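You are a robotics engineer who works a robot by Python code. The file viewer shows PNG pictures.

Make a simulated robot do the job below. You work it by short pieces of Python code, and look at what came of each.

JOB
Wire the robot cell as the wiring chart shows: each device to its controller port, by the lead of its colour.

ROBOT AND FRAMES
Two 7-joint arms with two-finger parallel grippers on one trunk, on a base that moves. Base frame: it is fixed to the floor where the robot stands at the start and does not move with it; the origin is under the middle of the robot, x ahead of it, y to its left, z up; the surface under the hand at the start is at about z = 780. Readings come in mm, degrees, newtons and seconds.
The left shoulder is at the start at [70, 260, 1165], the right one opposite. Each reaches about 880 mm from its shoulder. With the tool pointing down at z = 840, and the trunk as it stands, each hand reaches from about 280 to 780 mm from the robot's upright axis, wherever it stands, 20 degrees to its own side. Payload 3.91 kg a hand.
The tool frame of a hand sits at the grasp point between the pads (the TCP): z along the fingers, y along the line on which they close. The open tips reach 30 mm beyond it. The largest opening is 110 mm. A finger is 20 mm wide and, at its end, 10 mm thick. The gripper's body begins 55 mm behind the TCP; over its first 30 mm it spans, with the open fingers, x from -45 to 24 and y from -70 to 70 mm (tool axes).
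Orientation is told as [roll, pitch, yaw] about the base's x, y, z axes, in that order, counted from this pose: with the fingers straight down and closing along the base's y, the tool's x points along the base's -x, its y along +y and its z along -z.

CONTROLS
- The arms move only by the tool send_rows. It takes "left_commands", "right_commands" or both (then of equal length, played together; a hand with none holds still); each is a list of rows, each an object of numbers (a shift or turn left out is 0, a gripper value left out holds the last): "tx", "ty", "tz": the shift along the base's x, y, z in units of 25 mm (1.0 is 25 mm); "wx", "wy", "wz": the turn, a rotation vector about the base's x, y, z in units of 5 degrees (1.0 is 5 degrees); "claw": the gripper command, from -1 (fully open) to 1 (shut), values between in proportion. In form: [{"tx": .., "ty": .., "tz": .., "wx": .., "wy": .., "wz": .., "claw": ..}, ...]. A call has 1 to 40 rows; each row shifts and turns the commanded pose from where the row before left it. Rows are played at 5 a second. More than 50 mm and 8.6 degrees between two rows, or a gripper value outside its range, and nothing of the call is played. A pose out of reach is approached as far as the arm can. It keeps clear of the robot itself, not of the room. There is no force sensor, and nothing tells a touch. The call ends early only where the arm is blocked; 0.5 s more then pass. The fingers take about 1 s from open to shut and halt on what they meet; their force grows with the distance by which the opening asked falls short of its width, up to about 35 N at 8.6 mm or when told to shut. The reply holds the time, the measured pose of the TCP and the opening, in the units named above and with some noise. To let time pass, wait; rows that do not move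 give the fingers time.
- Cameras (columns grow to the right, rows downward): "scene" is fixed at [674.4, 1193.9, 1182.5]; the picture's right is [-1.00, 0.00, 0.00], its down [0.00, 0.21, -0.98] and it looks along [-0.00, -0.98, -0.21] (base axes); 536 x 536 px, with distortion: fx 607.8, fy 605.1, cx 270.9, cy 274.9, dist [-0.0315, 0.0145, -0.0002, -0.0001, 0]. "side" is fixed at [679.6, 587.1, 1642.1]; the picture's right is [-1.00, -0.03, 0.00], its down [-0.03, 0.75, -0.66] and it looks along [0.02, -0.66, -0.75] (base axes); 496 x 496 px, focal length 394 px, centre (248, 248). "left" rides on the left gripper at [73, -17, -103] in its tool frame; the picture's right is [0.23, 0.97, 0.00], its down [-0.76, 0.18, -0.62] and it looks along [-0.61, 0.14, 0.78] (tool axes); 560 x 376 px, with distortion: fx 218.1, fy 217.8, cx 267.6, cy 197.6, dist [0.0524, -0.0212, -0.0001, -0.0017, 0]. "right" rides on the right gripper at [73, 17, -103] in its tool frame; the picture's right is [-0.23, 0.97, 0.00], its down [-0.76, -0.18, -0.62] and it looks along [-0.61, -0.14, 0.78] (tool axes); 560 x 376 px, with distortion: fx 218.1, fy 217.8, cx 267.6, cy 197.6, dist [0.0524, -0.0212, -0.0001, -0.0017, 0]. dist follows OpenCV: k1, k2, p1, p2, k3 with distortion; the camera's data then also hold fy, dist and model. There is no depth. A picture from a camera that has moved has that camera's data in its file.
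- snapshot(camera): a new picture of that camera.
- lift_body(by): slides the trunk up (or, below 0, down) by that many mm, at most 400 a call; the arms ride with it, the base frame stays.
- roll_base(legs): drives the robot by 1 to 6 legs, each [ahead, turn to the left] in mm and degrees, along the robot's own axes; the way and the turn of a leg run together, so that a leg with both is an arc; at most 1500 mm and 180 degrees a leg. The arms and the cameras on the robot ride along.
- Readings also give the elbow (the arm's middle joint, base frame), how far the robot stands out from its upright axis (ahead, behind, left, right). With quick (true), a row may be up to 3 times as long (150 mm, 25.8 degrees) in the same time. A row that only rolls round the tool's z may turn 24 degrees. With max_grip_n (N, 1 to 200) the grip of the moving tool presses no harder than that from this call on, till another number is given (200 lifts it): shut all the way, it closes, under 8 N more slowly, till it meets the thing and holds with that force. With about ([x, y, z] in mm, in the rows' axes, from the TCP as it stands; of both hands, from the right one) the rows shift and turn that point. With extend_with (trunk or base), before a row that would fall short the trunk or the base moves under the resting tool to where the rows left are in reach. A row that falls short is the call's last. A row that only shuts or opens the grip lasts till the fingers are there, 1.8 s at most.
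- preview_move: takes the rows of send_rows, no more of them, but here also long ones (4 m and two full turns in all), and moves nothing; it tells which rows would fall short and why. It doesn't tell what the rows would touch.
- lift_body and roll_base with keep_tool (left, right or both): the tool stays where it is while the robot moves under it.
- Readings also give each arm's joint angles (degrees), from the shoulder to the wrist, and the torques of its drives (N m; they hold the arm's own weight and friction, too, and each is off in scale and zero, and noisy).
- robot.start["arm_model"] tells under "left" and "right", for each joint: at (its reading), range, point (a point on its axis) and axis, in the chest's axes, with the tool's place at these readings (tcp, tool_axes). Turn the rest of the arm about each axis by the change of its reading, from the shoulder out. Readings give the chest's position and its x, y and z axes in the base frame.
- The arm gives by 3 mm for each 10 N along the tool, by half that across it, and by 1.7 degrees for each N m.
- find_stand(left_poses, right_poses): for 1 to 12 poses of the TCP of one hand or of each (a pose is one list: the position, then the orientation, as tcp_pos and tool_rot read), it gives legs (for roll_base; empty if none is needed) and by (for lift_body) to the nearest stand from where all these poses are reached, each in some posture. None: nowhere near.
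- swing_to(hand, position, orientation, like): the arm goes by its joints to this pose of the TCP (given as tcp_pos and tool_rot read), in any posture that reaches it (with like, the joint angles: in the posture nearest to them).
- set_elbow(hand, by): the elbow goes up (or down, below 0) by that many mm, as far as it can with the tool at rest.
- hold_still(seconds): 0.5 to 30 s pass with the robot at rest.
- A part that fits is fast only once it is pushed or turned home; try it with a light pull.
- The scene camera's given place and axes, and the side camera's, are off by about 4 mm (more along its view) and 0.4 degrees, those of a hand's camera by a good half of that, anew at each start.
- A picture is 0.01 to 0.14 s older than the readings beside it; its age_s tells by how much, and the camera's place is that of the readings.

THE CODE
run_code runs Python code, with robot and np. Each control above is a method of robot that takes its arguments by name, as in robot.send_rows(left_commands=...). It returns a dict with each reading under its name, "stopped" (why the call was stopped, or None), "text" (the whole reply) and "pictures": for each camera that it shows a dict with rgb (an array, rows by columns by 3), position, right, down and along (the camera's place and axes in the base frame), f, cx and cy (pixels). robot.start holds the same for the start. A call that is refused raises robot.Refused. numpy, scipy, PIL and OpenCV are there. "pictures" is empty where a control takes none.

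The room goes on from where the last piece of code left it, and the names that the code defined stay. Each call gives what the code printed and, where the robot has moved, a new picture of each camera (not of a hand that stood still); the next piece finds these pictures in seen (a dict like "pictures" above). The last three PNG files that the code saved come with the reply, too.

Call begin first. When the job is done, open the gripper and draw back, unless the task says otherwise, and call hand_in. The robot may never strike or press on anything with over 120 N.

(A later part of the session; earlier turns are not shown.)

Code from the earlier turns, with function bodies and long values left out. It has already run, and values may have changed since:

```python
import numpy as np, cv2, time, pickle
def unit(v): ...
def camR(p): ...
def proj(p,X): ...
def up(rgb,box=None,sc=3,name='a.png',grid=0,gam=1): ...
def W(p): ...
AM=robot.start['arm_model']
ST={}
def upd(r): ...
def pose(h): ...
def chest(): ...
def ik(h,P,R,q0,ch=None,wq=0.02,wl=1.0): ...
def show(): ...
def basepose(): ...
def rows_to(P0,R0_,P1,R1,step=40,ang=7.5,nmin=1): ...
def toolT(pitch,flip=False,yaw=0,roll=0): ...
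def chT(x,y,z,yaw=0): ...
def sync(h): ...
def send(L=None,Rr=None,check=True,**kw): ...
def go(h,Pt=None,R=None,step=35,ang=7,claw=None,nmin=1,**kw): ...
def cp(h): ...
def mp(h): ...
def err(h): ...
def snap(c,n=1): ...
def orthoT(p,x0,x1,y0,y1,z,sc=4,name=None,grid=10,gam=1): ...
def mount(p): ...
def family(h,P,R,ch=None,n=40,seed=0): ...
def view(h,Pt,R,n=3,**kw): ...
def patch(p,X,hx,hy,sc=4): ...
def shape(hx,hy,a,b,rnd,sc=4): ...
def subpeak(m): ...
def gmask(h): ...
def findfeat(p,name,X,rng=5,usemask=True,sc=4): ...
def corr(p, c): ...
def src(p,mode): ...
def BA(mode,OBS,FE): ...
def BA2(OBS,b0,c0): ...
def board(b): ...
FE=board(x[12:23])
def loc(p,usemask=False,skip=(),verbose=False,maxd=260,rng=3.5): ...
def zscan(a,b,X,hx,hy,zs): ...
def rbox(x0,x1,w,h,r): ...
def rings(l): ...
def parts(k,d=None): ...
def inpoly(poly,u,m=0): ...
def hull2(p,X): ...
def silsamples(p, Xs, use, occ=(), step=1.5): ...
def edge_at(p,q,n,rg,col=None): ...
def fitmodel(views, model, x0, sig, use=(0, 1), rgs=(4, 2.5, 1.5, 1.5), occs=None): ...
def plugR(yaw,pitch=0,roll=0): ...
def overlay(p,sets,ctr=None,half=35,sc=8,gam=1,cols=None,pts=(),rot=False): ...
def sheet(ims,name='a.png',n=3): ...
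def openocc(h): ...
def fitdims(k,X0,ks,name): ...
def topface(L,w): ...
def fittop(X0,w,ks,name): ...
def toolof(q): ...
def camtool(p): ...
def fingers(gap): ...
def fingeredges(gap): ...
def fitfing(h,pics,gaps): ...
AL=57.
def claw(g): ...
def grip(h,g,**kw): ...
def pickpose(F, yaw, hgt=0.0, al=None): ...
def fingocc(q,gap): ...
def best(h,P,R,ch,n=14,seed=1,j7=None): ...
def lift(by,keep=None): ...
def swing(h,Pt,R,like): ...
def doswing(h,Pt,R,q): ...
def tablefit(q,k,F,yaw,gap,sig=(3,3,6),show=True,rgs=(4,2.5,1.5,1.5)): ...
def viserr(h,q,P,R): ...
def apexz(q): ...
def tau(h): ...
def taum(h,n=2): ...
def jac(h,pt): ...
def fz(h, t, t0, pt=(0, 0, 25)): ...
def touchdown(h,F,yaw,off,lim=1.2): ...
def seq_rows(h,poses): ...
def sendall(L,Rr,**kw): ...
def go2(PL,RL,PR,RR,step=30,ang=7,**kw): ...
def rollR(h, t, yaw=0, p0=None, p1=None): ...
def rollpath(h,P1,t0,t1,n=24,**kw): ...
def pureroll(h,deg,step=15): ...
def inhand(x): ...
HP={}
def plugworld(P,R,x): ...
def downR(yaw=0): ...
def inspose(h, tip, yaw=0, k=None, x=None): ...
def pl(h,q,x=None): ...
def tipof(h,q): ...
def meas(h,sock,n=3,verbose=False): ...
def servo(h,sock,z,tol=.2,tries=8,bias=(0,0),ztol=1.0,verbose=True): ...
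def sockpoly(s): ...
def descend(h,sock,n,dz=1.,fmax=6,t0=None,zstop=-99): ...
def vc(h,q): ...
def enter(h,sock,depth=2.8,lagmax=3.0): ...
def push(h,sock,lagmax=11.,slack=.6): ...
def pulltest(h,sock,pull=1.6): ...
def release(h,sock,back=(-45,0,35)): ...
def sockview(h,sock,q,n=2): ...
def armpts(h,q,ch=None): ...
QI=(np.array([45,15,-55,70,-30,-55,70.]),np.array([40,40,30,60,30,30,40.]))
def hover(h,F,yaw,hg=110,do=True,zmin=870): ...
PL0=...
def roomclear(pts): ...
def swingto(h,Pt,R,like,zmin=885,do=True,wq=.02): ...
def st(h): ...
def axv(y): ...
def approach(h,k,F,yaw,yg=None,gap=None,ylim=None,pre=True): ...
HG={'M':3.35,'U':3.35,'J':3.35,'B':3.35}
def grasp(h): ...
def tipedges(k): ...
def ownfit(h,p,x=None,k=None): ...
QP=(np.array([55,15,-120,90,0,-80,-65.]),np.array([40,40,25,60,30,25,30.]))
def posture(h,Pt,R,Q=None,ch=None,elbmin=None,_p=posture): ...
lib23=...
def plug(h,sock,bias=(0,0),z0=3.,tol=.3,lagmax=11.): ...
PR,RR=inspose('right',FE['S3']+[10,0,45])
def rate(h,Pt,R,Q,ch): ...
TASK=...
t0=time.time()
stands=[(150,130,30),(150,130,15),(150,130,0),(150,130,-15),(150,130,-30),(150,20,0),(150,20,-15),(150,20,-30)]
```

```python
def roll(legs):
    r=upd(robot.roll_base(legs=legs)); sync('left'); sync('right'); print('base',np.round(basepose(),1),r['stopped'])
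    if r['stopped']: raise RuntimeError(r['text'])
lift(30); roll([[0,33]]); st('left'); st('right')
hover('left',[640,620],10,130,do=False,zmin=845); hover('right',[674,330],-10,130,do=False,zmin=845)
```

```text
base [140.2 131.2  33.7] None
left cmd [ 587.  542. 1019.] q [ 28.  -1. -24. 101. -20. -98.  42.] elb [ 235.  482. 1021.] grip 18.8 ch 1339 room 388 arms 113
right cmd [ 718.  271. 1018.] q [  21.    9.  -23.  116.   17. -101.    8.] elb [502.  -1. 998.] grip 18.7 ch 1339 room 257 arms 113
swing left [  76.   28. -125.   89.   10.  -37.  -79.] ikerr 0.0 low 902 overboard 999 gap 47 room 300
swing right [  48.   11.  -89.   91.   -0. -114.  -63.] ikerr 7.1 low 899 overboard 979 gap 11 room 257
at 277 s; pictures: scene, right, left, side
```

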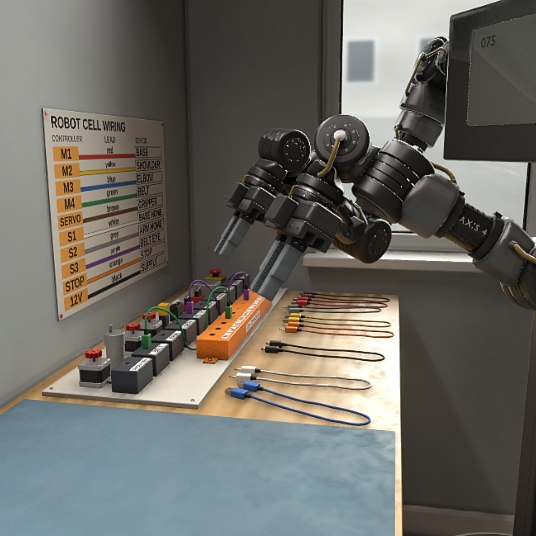

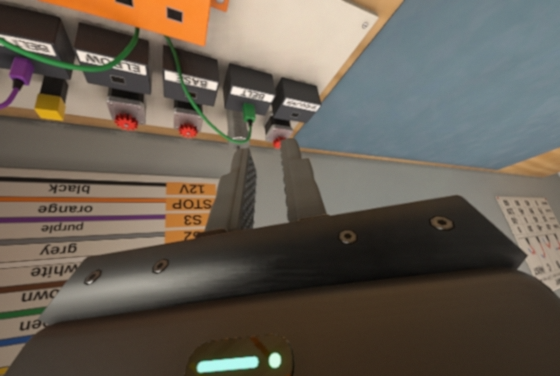

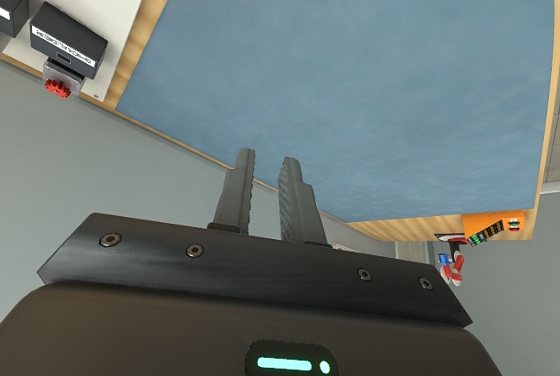

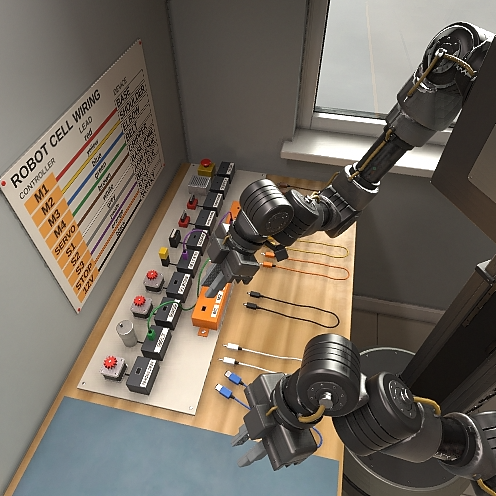

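```python
for s_ in [(150,260,10),(150,260,20),(150,300,10),(150,300,0)]:
    ch=chT(s_[0],s_[1],1360,s_[2])
    print(s_,[ (int(m),q.round().tolist()) for m,q in [rate('right',*pickpose([674,355],-13,hg),QP,ch) for hg in(0,100)]])
roll([[0,50],[150,0],[0,-72]]); st('left'); st('right')
```

```text
(150, 260, 10) [(7, [43.0, -8.0, -113.0, 58.0, 6.0, -88.0, -59.0]), (12, [50.0, -2.0, -106.0, 81.0, 6.0, -103.0, -66.0])]
(150, 260, 20) [(17, [43.0, 2.0, -110.0, 68.0, 9.0, -95.0, -57.0]), (5, [49.0, 7.0, -105.0, 89.0, 7.0, -109.0, -62.0])]
(150, 300, 10) [(13, [44.0, -2.0, -115.0, 67.0, 7.0, -90.0, -57.0]), (10, [51.0, 3.0, -108.0, 88.0, 6.0, -104.0, -64.0])]
(150, 300, 0) [(4, [43.0, -12.0, -118.0, 56.0, 13.0, -82.0, -67.0]), (10, [51.0, -6.0, -110.0, 80.0, 3.0, -98.0, -66.0])]
base [155.3 280.5  10.7] None
left cmd [ 730.  480. 1018.] q [ 28.  -1. -24. 101. -20. -98.  42.] elb [ 385.  566. 1021.] grip 18.8 ch 1340 room 253 arms 112
right cmd [ 744.  182. 1020.] q [  21.    9.  -23.  116.   17. -101.    8.] elb [440.  16. 999.] grip 18.7 ch 1340 room 239 arms 112
at 284 s; pictures: scene, right, left, side
```

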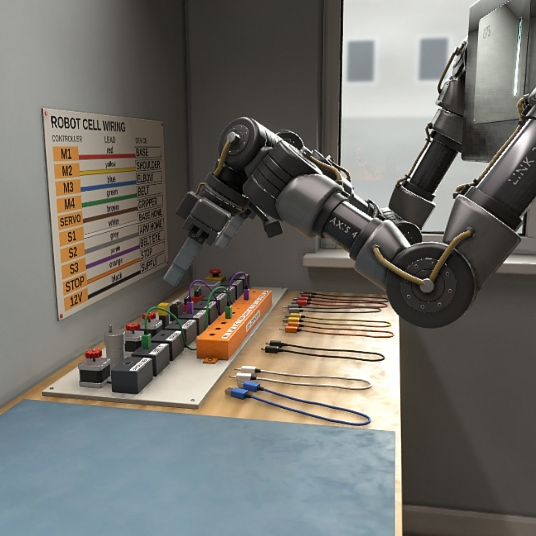

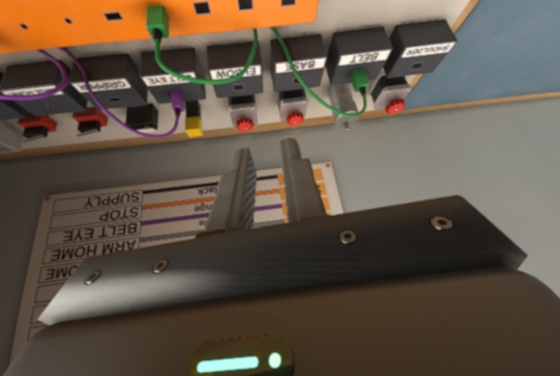

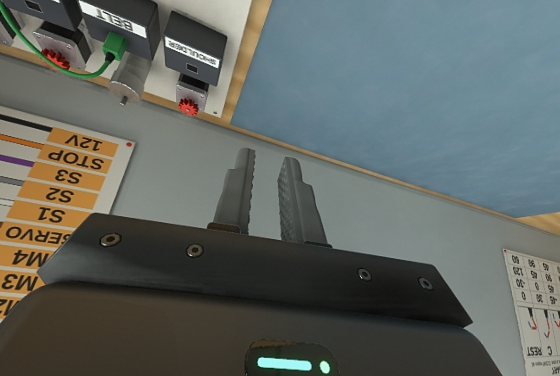

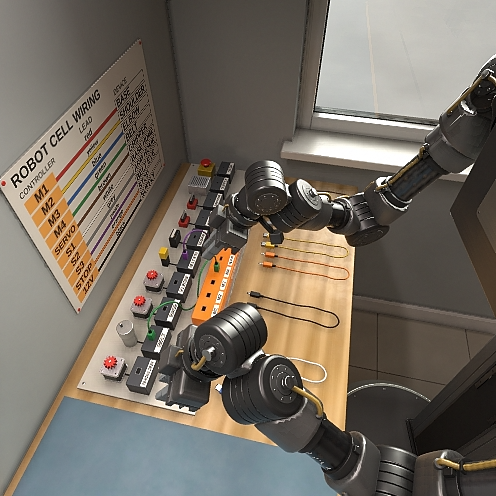

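```python
hover('left',[680,640],0,120,zmin=845); hover('right',[674,330],-10,110,zmin=845)
sheet(approach('right','M',[674,355],-19,ylim=(-14,14)))
```

```text
swing left [  65.   48. -126.  110.   34.  -50. -102.] ikerr 0.0 low 892 overboard 935 gap 87 room 224
left cmd [645. 640. 924.] q [  63.   49. -122.  110.   32.  -50. -103.] elb [ 361.  853. 1204.] grip 18.8 ch 1340 room 330 arms 322
swing right [  53.    6. -108.   97.    5. -108.  -65.] ikerr 0.0 low 882 overboard 977 gap 92 room 239
right cmd [640. 336. 914.] q [  52.    7. -105.   97.   -0. -108.  -62.] elb [ 567.   75. 1100.] grip 18.7 ch 1340 room 336 arms 103
 fit 45 [671.6  353.32 -19.72] 0.42 ng 0 viserr [ 1.96  1.41 -2.05]
 fit 20 [671.57 352.07 -20.07] 0.52 ng 0 viserr [ 0.7   0.94 -1.75]
right cmd [639. 364. 824.] q [  46.   -3. -110.   73.    2.  -98.  -57.] elb [ 526.  130. 1070.] grip 26.8 ch 1340 room 337 arms 100
at 294 s; pictures: scene, right, left, side, a.png
```

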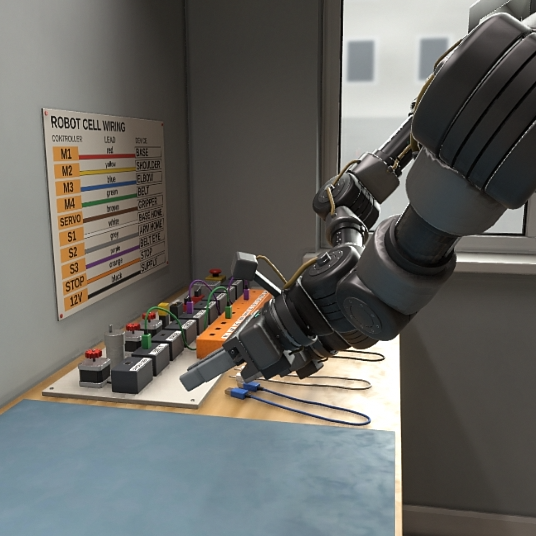

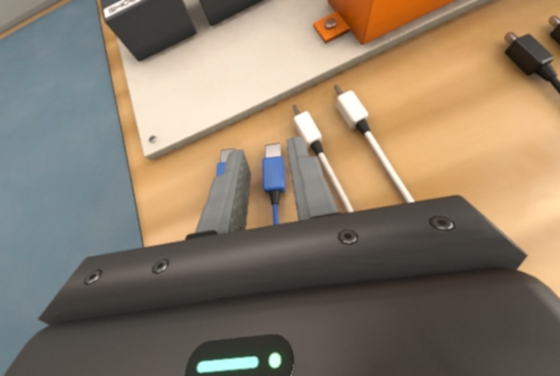

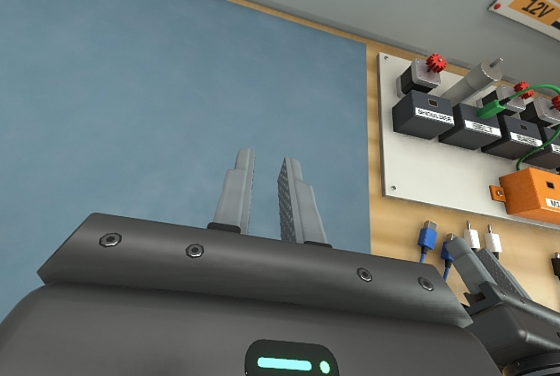

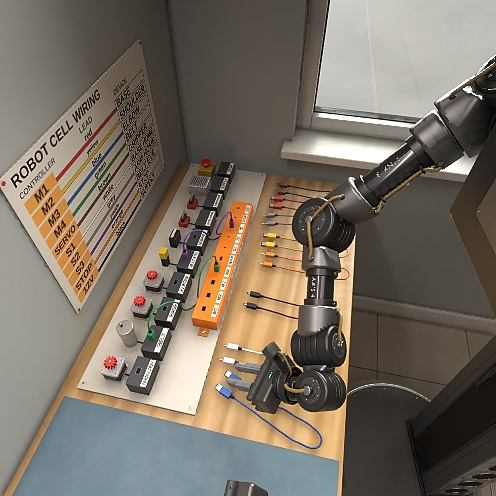

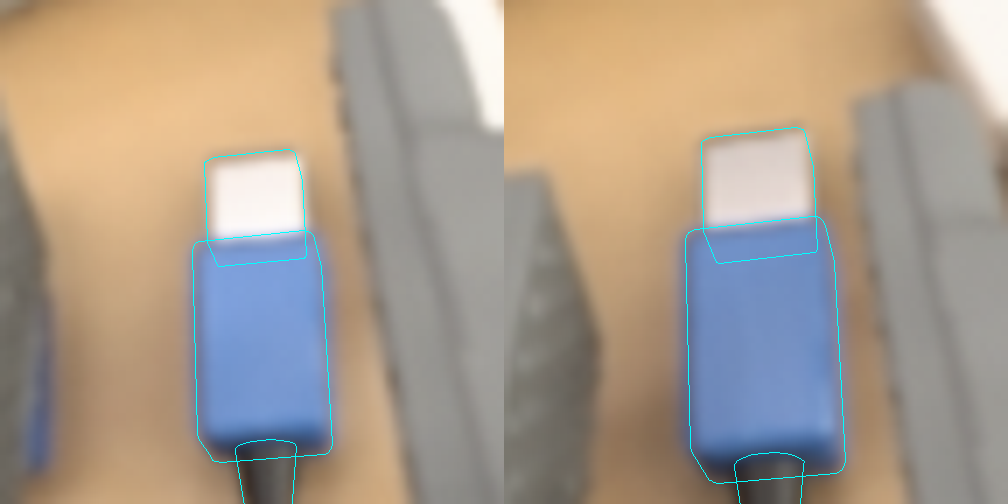

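```python
ims=grasp('right')
if ST['right_finger_gap']<17:
    go('right',cp('right')+[0,0,35],step=20); go('right',[630,180,875],toolT(AL,True,0),step=25); st('right')
    P,R=pickpose([686,389],0,100); go('left',P,R,claw=claw(32)); st('left')
    q=loc(snap('left',3)); ims.append(np.array(orthoT(q,630,730,330,440,789.5,4.5,None)))
sheet(ims,n=4)
```

```text
touch [(2.4, 0.8), (1.8, 0.1), (1.2, 0.6), (0.6, 0.1), (-0.0, 3.4)]
 apex [657.36 357.45 781.05] [657.23 357.98 781.45] 0 grip 14.6
 inhand [15.93  3.35 -0.03] [ 0.32 -0.35  0.32 -0.3 ] [15.25  3.35 -0.17] [ 0.38 -0.52 -0.67  0.57]
right cmd [630. 180. 875.] q [  67.   20. -137.  113.   -7.  -98.  -33.] elb [ 614.  -12. 1176.] grip 14.6 ch 1340 room 326 arms 274
left cmd [651. 389. 904.] q [  55.   11. -123.   98.   58.  -75. -121.] elb [ 463.  648. 1109.] grip 31.7 ch 1340 room 323 arms 23
at 305 s; pictures: scene, right, left, side, a.png
```

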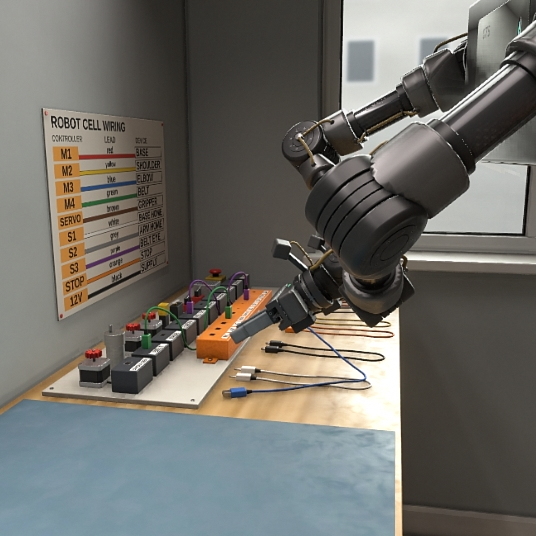

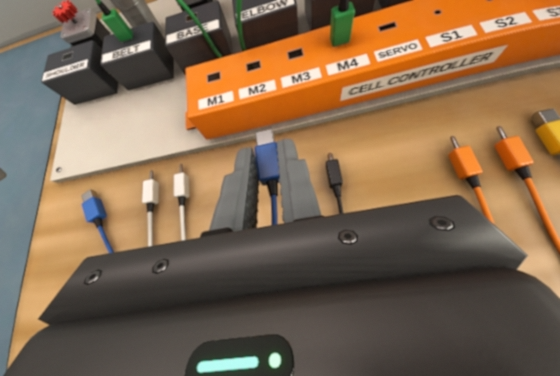

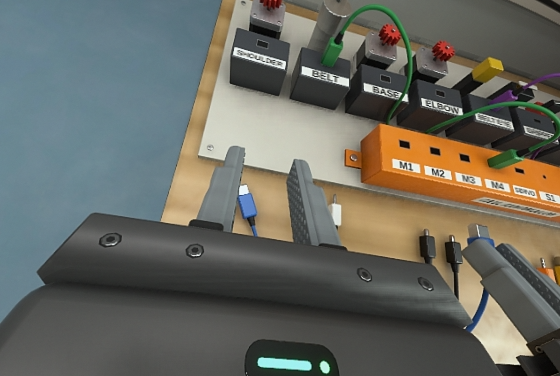

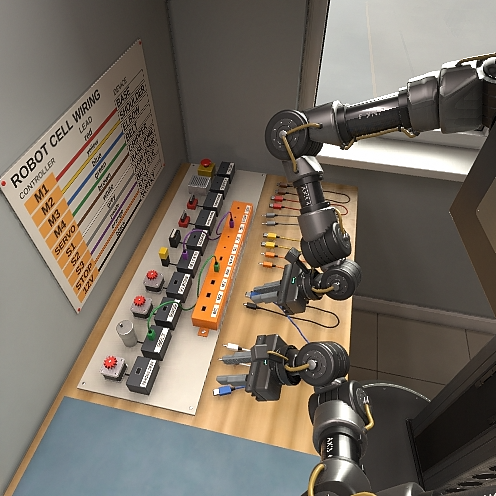

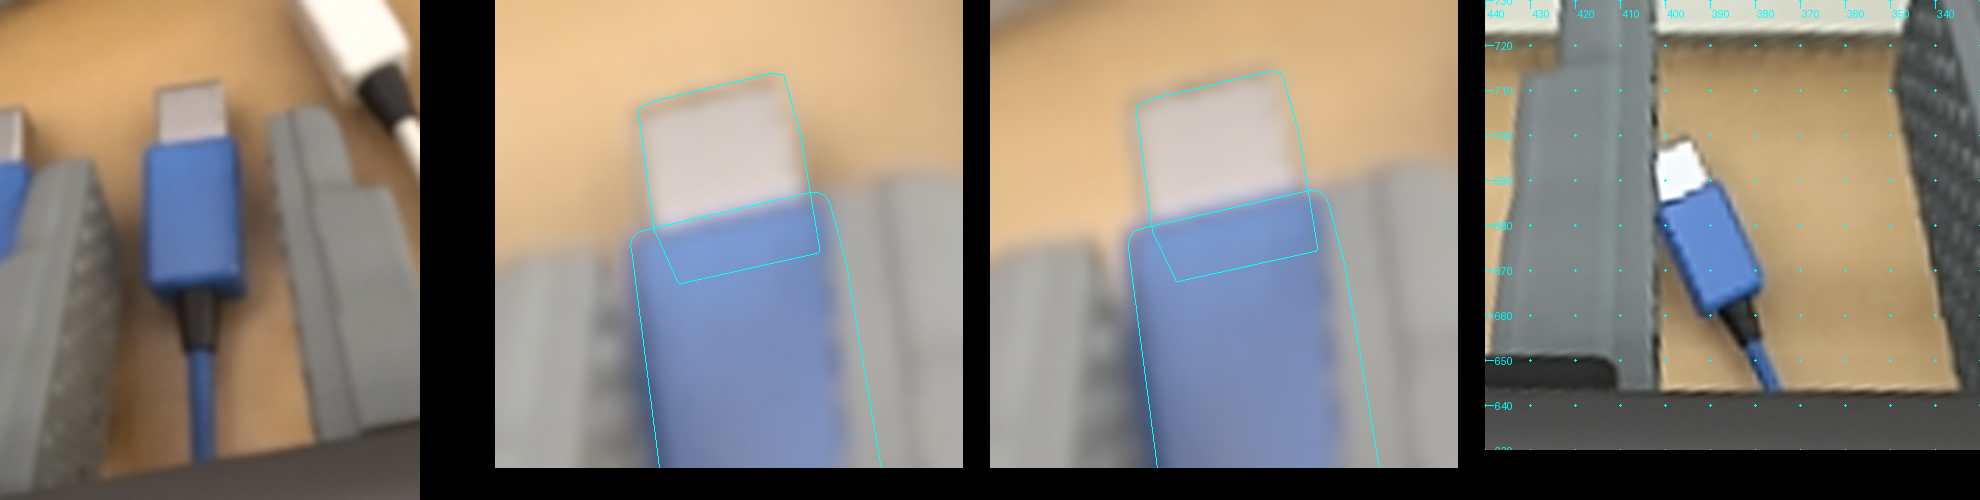

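```python
HP['right']['x'][0]=15.6
go('right',[632,170,875],toolT(AL,True,20)); st('right')
q=loc(snap('left',3)); x,e,im=tablefit(q,'M',[687,395],26,32,sig=(4,4,8)); print(x,e)
sheet([im]+approach('left','M',x[:2],x[2],ylim=(-17,17)))
```

```text
right cmd [632. 170. 875.] q [  71.    8. -146.  112.  -80.  -96.   40.] elb [ 622.   64. 1190.] grip 14.6 ch 1339 room 318 arms 63
[687.92 393.74  25.89] 0.5647975400848546
 fit 45 [687.6  394.57  26.86] 0.49 ng 1 viserr [ 1.19  0.55 -0.95]
 fit 20 [687.59 393.88  27.84] 0.5 ng 2 viserr [0.24 0.63 0.56]
left cmd [656. 383. 824.] q [  43.    2. -119.   74.   58.  -78. -113.] elb [ 428.  578. 1053.] grip 29.0 ch 1339 room 321 arms 48
at 311 s; pictures: scene, right, left, side, a.png
```

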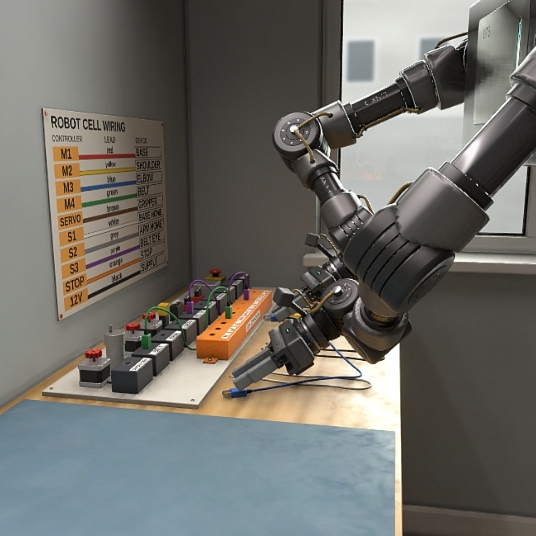

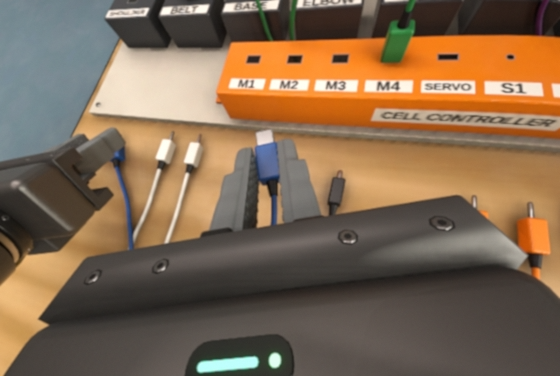

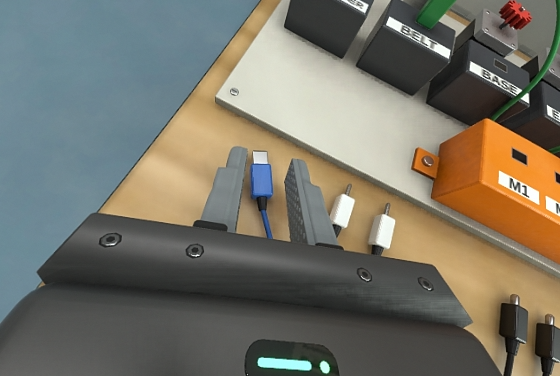

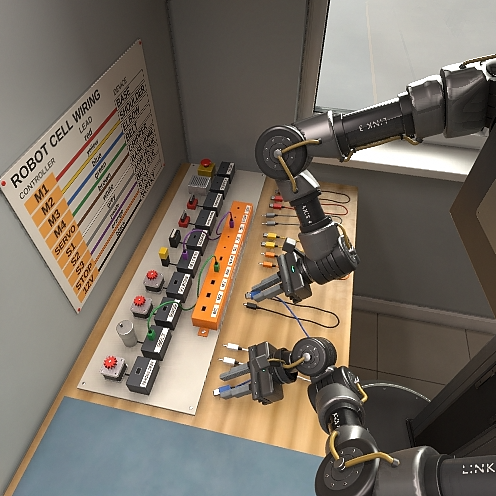

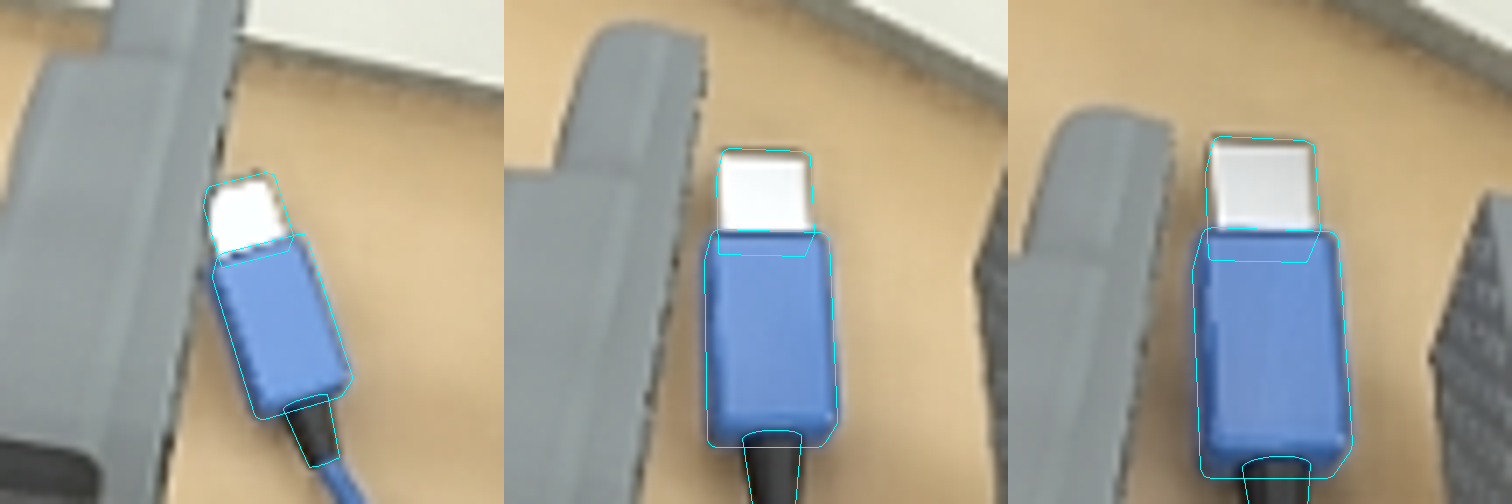

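```python
lib24 = r'''
def touchdown(h,F,yaw,off,lim=1.2):
    P,R=pickpose(F,yaw,10); go(h,P+off,R,step=8)
    P,R=pickpose(F,yaw,6); go(h,P+off,R,step=5); t0=taum(h,3); log=[]
    for hg in np.r_[4.5,3.3,np.arange(2.4,-3.7,-.6)]:
        P,R=pickpose(F,yaw,hg); go(h,P+off,R,check=False); f=fz(h,tau(h),t0); log.append((round(hg,1),round(f,1)))
        if f>lim: 
            f=fz(h,taum(h,3),t0)
            if f>lim: break
    print(' touch',[(float(a),b) for a,b in log][-4:]); return hg,f
'''
open('lib24.py','w').write(lib24); exec(lib24)
sheet(grasp('left'))
```

```text
touch [(3.3, -0.4), (2.4, -0.1), (1.8, -0.9), (1.2, 2.2)]
 apex [675.14 387.06 782.67] [674.62 387.82 782.05] 0 grip 14.9
 inhand [15.56  3.35 -0.34] [ 0.55 -0.63 -0.53  0.49] [16.    3.35 -0.43] [ 0.43 -0.54  0.02 -0.07]
at 319 s; pictures: scene, left, side, a.png
```

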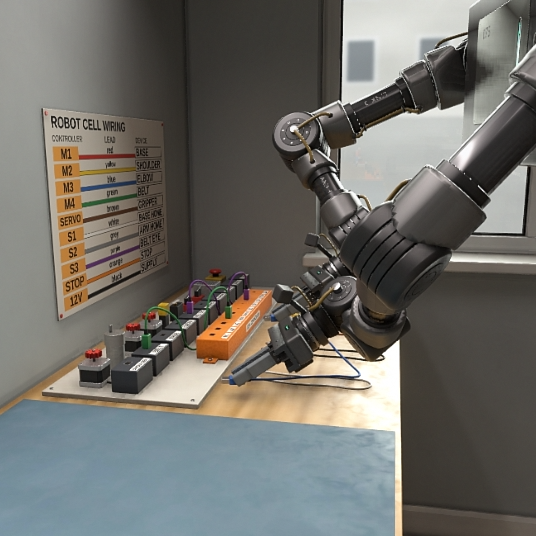

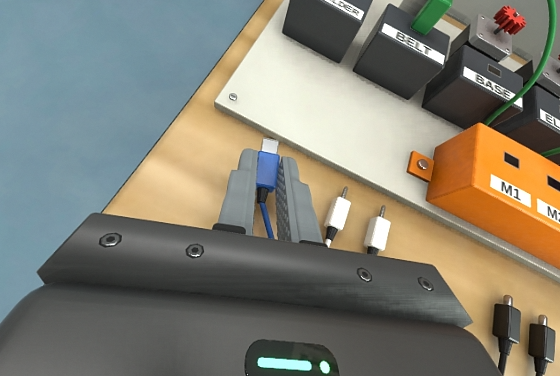

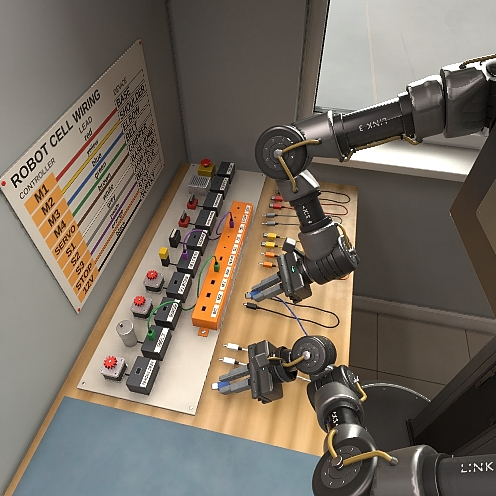

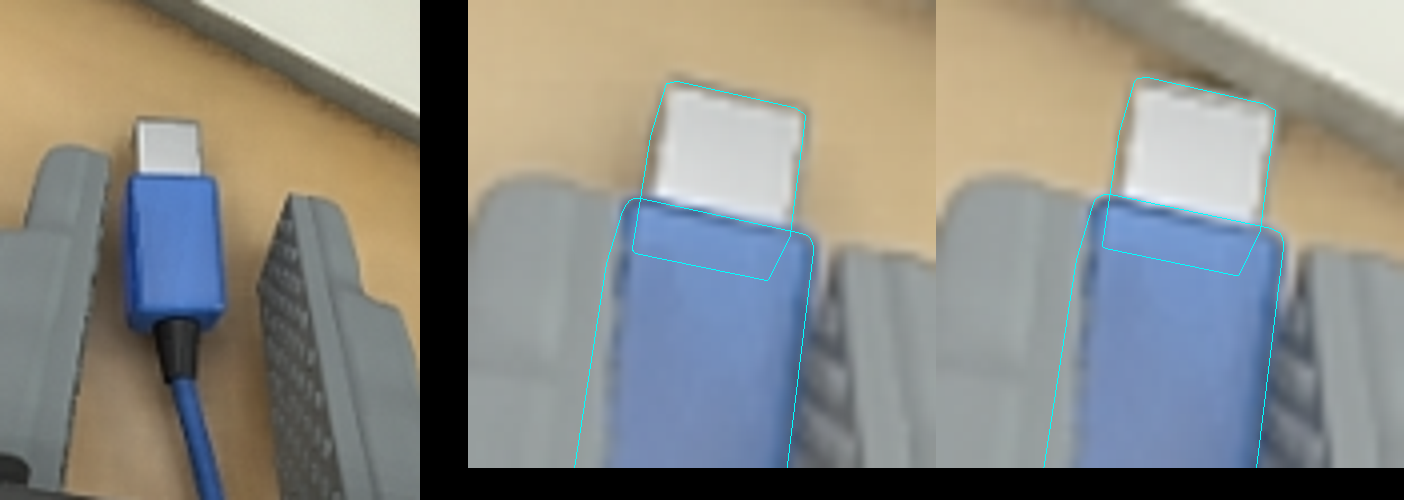

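```python
go2([655,420,890],toolT(55,True,5),[640,180,890],toolT(55,True,5)); st('left'); st('right')
go2([700,440,1000],toolT(40,True,8),[720,200,1000],toolT(40,True,0)); st('left'); st('right')
```

```text
left cmd [655. 420. 890.] q [  52.   15. -119.   97.   54.  -76. -119.] elb [ 447.  669. 1100.] grip 14.9 ch 1339 room 322 arms 54
right cmd [640. 180. 890.] q [  57.   26. -109.  114.  -65.  -96.   -4.] elb [ 584.  -49. 1138.] grip 14.6 ch 1339 room 327 arms 54
left cmd [ 700.  440. 1000.] q [  33.   11.  -56.  107.   19.  -93. -144.] elb [ 387.  633. 1033.] grip 14.9 ch 1339 room 281 arms 39
right cmd [ 720.  200. 1000.] q [  19.   12.  -23.  118.  -32.  -98. -114.] elb [429.   1. 994.] grip 14.6 ch 1339 room 262 arms 39
at 322 s; pictures: scene, right, left, side
```

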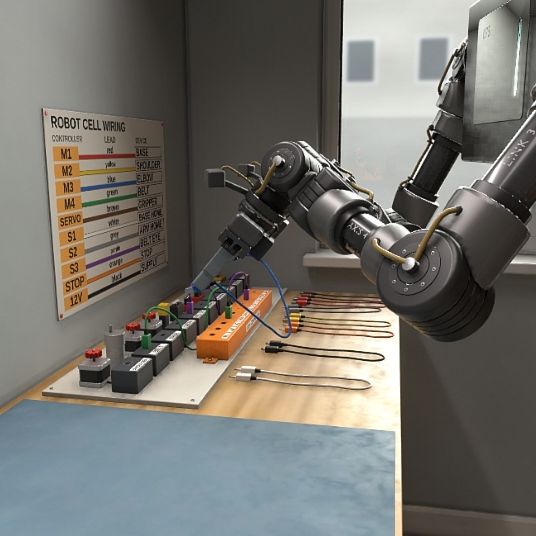

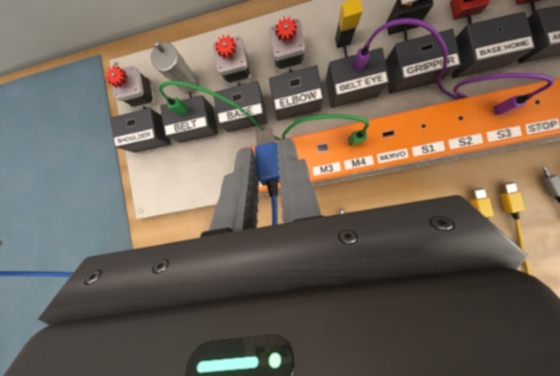

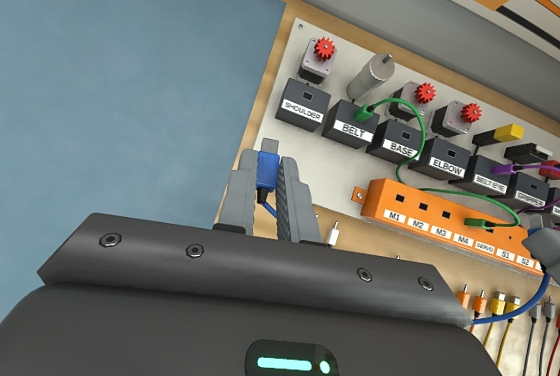

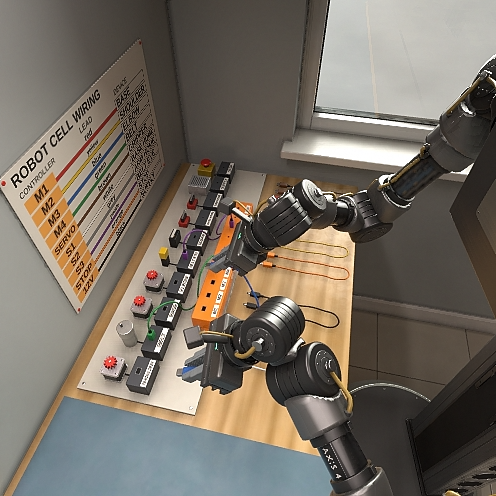

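```python
sendall(pureroll('left',-180),pureroll('right',180)); st('left'); st('right')
for hd in(-5,-12,-20):
    ch=chT(155,280,1290,hd); print(hd,[round(rate(h,*inspose(h,FE[so]+[0,0,10]),QI,ch)[0]) for h,so in(('left','ELBOW'),('right','M3'))])
```

```text
left cmd [ 700.  440. 1000.] q [ 41.  10. -75. 103.  69. -95.   4.] elb [ 426.  631. 1061.] grip 14.9 ch 1339 room 279 arms 44
right cmd [ 720.  200. 1000.] q [ 27.  24. -48. 118.  11. -97.  49.] elb [ 476.  -61. 1031.] grip 14.6 ch 1339 room 259 arms 44
-5 [3, 22]
-12 [13, 18]
-20 [22, 12]
at 325 s; pictures: scene, right, left, side
```

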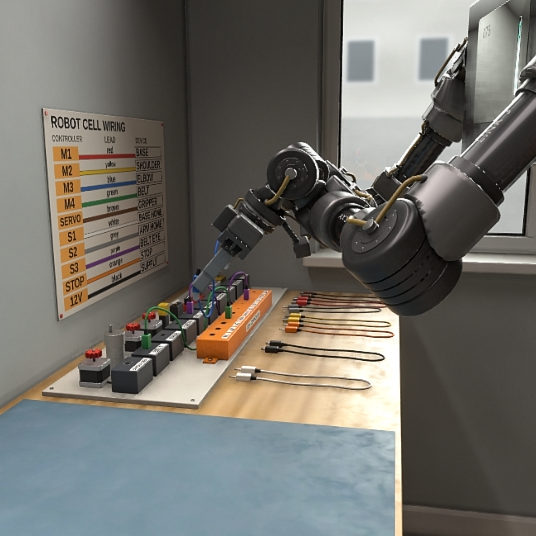

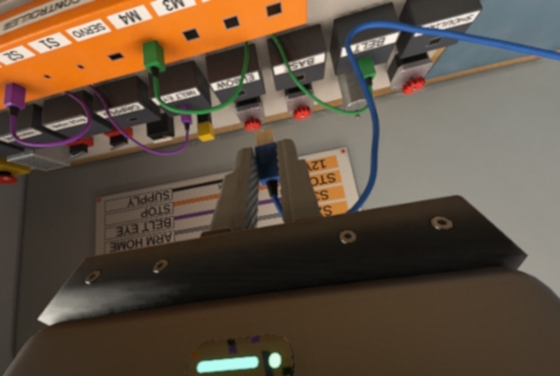

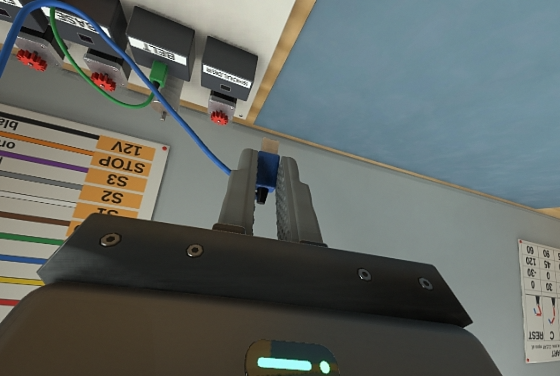

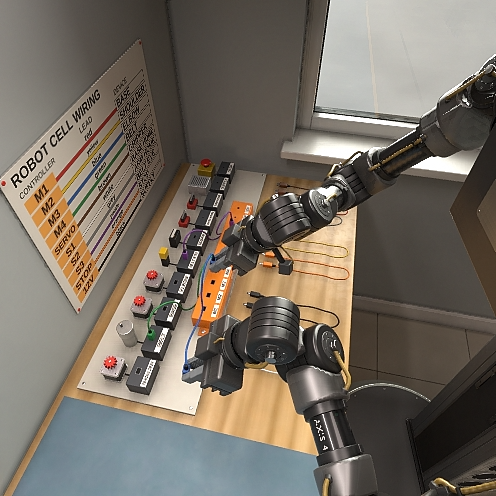

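```python
go2(cp('left')+[0,0,25],None,cp('right')+[0,0,25],None)
roll([[0,-24]]); st('left'); st('right')
PL,RL=inspose('left',[820,175,980]); PR,RR=inspose('right',[790,-55,980])
go2(PL,RL,PR,RR); st('left'); st('right')
lift(-40); st('left'); st('right')
PL,RL=inspose('left',FE['ELBOW']+[0,0,100]); PR,RR=inspose('right',[795,-55,940])
go2(PL,RL,PR,RR,step=20)
PL,RL=inspose('left',FE['ELBOW']+[0,0,30]); PR,RR=inspose('right',[795,-55,915])
go2(PL,RL,PR,RR,step=15); st('left'); st('right')
d,rot,q=meas('left','ELBOW',verbose=True); print(d,rot)
```

```text
base [157.6 280.6 -14. ] None
left cmd [ 718.  197. 1026.] q [  47.   12.  -78.  106.   67. -100.   10.] elb [ 572.  492. 1087.] grip 14.9 ch 1340 room 263 arms 44
right cmd [ 634.  -26. 1025.] q [  28.   23.  -46.  120.   11. -101.   47.] elb [ 314. -157. 1034.] grip 14.6 ch 1340 room 201 arms 44
left cmd [ 799.  175. 1027.] q [  48.   -2.  -60.   78.   64. -100.    6.] elb [ 563.  403. 1102.] grip 14.9 ch 1341 room 185 arms 43
right cmd [ 769.  -55. 1027.] q [ 33.  -8.  -2.  91.   5. -91. -15.] elb [ 398.    4. 1043.] grip 14.6 ch 1341 room 213 arms 43
left cmd [798. 175. 988.] q [  48.   -2.  -60.   77.   66. -100.    5.] elb [ 561.  402. 1063.] grip 14.9 ch 1302 room 186 arms 43
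right cmd [770. -54. 989.] q [ 33.  -8.  -3.  90.   8. -91. -17.] elb [ 397.    5. 1004.] grip 14.6 ch 1302 room 214 arms 43
left cmd [840. 163. 906.] q [ 40. -14. -34.  58.  46. -72.   4.] elb [ 509.  348. 1040.] grip 14.9 ch 1301 room 144 arms 60
right cmd [774. -55. 962.] q [ 31.  -8.  -2.  88.   8. -86. -18.] elb [392.  10. 998.] grip 14.6 ch 1301 room 210 arms 60
loc [-2.47 -0.57  0.69 -0.01  0.07  0.07] [('L_BELT', 0.06), ('BASE', 0.02), ('L_ELBOW', 0.11), ('GRIPPER', 0.03)]
[-2.93  0.15 27.78] [-0.11  0.09  0.12]
at 334 s; pictures: scene, right, left, side
```

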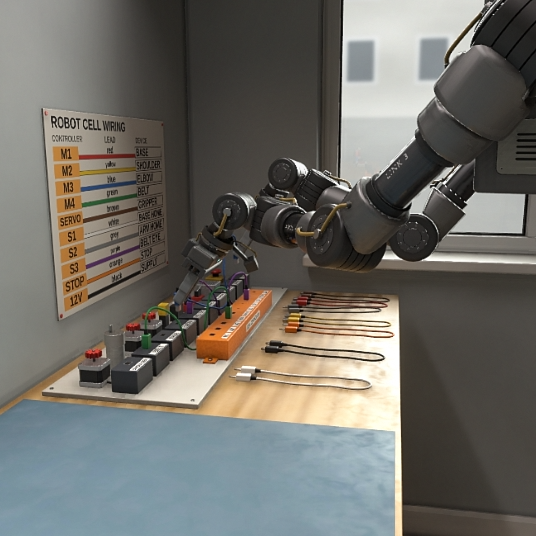

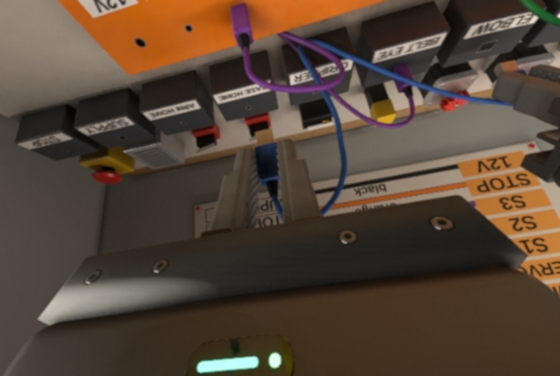

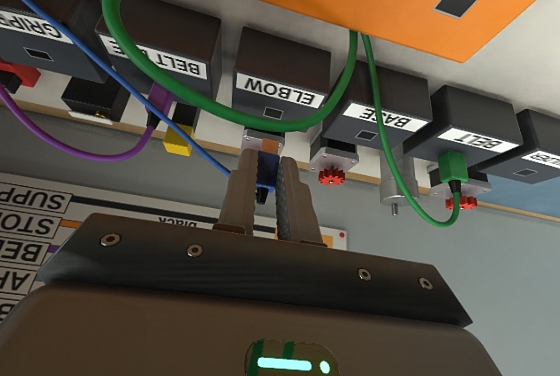

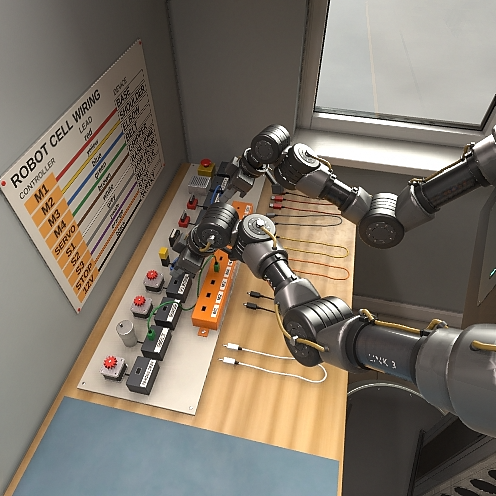

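```python
qr=snap('right',4); sc=snap('scene',4)
sheet([np.array(up(q['rgb'],(190,100,330,250),4,None,gam=.6))[::-1,::-1],np.array(up(qr['rgb'],(410,30,560,180),4,None,gam=.6))[::-1,::-1],np.array(up(sc['rgb'],(150,250,250,350),6,None,gam=.6))])
print(tau('left'),tau('right'))
```

```text
[21.5  -6.86 -0.3   9.39  0.08  0.2   0.01] [21.66 -1.86 -0.85  6.98 -0.2   0.53 -0.04]
at 334 s; pictures: a.png
```

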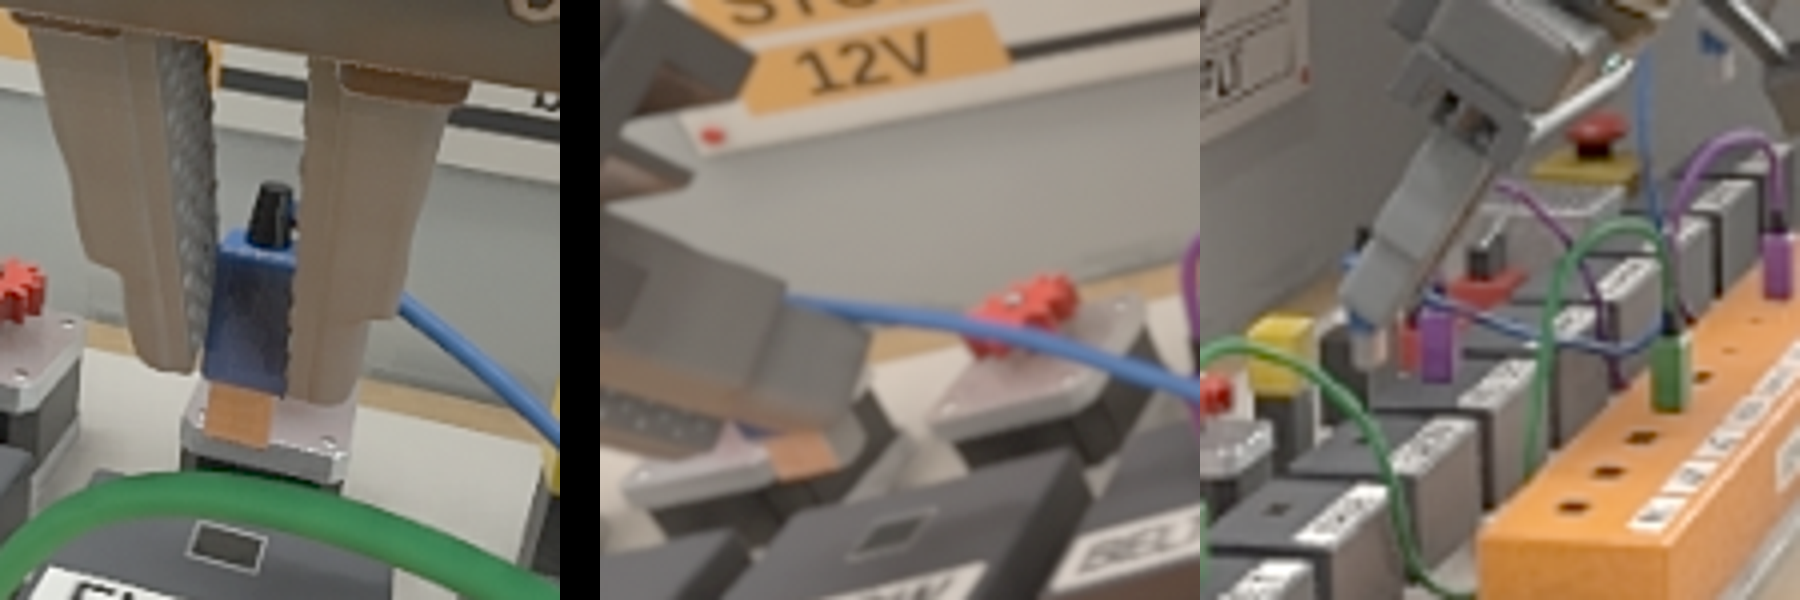

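```python
lib25 = r'''
OFFS={'left':np.zeros(3),'right':np.zeros(3)}
_loc0=loc
def loc(p,usemask=False,skip=(),verbose=False,maxd=260,rng=3.5):
    h=p['hand']; p2=dict(p); p2['position']=p['position']+OFFS[h]
    q=_loc0(p2,usemask,skip,verbose,maxd,rng)
    if q['ng']<4:
        q2=_loc0(p2,usemask,skip,verbose,maxd+30,6.)
        if q2['ng']>q['ng']: q=q2
    if q['ng']>=4: OFFS[h]=OFFS[h]+.4*(camR(q).T@q['c'][:3])
    return q
'''
open('lib25.py','w').write(lib25); exec(lib25)
for i in range(3): d,rot,q=meas('left','ELBOW')
print(OFFS)
x,r,im=ownfit('left',q); print(x,r,HP['left']['x'])
ok=plug('left','ELBOW')
```

```text
{'left': array([ 0.38, -1.98, -0.36]), 'right': array([0., 0., 0.])}
[15.65  3.35 -0.6   0.    0.    0.  ] [-0.17  0.18  0.04 -0.02] [15.56  3.35 -0.4   0.    0.    0.  ]
 servo [ 0.62  0.03 11.64] [-0.08  0.17  0.1 ] 3
 servo [0.48 0.21 3.43] [-0.1   0.09  0.04] 4
 servo [ 0.01 -0.25  4.57] [-0.13  0.12  0.05] 4
 servo [-0.67 -0.19  2.32] [-0.07  0.09  0.11] 4
 servo [ 0.54 -0.09  2.98] [-0.05  0.1   0.13] 4
 servo [-0.06  0.55  2.87] [-0.08  0.08  0.1 ] 4
 servo [ 0.15 -0.18  2.44] [-0.03  0.13  0.13] 4
 enter (0.3 -0.4 1.4|-0.1) (0.3 -0.9 0.4|-0.1) (0.4 0.2 -1.0|-0.5) (0.4 0.2 -1.0|0.5) (0.4 0.0 -1.6|0.9) (0.4 -0.0 -2.0|1.5) (0.3 -0.1 -3.0|1.5)
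few features
 push (0.2 -0.4 -5.1|0.9) (0.3 -0.3 -5.6|1.8) (0.3 -0.4 -6.1|2.9) (0.3 -0.4 -6.4|4.0) (0.2 -0.6 -7.0|4.9) (0.2 -0.8 -7.6|5.7) (0.2 -0.8 -8.1|6.7) (0.2 -0.7 -10.8|5.6) (0.3 -0.6 -12.0|5.9)
ELBOW NOT seated 14.9
at 347 s; pictures: scene, left, side, a.png
```

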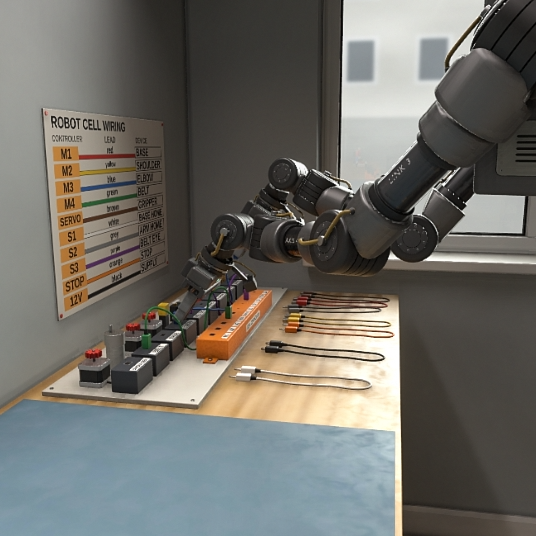

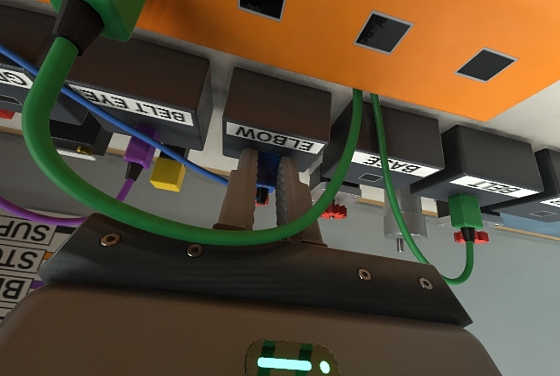

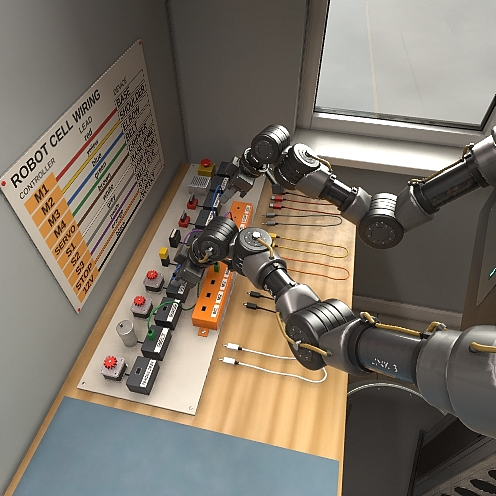

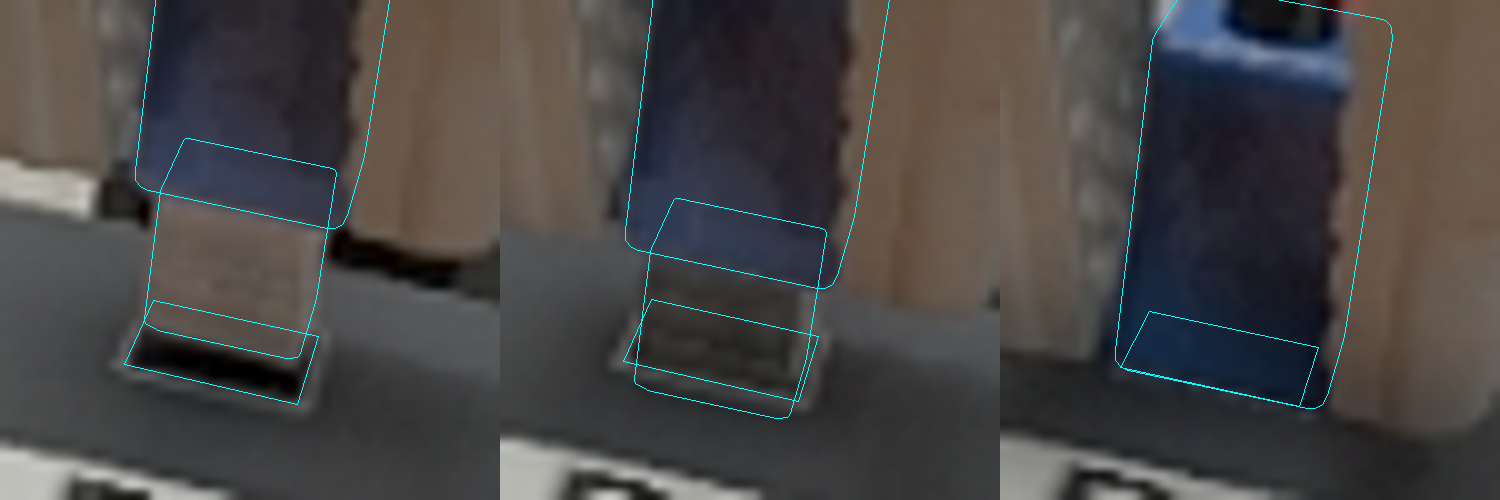

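```python
q=loc(snap('left',3),skip=('ELBOW',),verbose=True)
for n,X in FE.items():
    v=W(X)-q['position']; u=proj(q,W(X))
    if 3<u[0]<557 and 3<u[1]<300 and np.linalg.norm(v)<300:
        Y,uv,s=findfeat(q,n,X,rng=2,usemask=False); print(n,round(np.linalg.norm(v)),round(-unit(v)[2],2),round(float(s),2),(Y-X)[:2],uv-u)
```

```text
loc [-0.4   0.27 -0.34  0.04 -0.01  0.02] [('M1', 0.03), ('BASE', 0.35), ('L_BELTEYE', 0.08)]
loc [-0.4   0.27 -0.34  0.04 -0.01  0.02] [('M1', 0.03), ('BASE', 0.35), ('L_BELTEYE', 0.08)]
M1 119 0.66 0.99 [-0.01 -0.01] [ 0.01 -0.02]
M2 98 0.8 -1.0 [ 0.09 -0.2 ] [-0.75  0.1 ]
BELT 238 0.33 -1.0 [ 0.25 -2.  ] [-2.49 -0.36]
L_BELT 226 0.35 0.92 [0.1  0.02] [-0.14  0.05]
BASE 186 0.42 0.86 [ 0.15 -0.18] [-0.34  0.03]
L_BASE 170 0.46 0.76 [0.1  0.74] [0.9  0.28]
ELBOW 159 0.49 -1.0 [ 0. -2.] [-2.72 -0.59]
L_ELBOW 141 0.56 0.71 [ 0.06 -0.14] [-0.24  0.01]
BELTEYE 171 0.46 0.12 [1.06 1.19] [2.45 1.37]
L_BELTEYE 153 0.51 0.83 [0.02 0.05] [0.12 0.05]
GRIPPER 213 0.37 -1.0 [ 0.16 -0.46] [-0.62  0.01]
at 347 s; pictures: none, as the robot has not moved
```

```python
s5=open('lib5.py').read().replace("c=proj(p,W([Y+[dx*hx,dy*hy,0]","c=proj(p,W([Y+[dx*(a/2+1),dy*(b/2+1),0]")
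exec(s5[s5.index('def findfeat'):])
s7=open('lib7.py').read().replace('<0.36','<0.29').replace('def loc(','def _loc0(').replace("0.8 if n.startswith('L_') else 0.72","0.78 if n.startswith('L_') else 0.72"); exec(s7)
s17=open('lib17.py').read().replace("q['ng']<3","q['ng']<2"); exec(s17)
d,rot,q=meas('left','ELBOW',verbose=True); print(d)
ok,d,q,lag=push('left','ELBOW')
if ok: ok,q=pulltest('left','ELBOW')
print(ok)
```

```text
loc [-0.13  0.37 -0.47  0.06 -0.07  0.  ] [('M1', 0.72), ('M2', 0.02), ('L_BELT', 0.03), ('BASE', 0.17), ('L_BELTEYE', 0.16)]
[  0.1   -0.52 -11.97]
 push (0.5 -0.2 -12.3|2.3) (0.2 -0.5 -12.0|4.1) (0.5 -0.2 -12.3|5.2) (0.5 -0.2 -12.3|6.6) (0.6 -0.2 -12.4|8.0)
 pull: depth 12.36 12.36 11.95  force -0.8 [ -0.04  -0.61 -11.95]
False
at 351 s; pictures: scene, side
```

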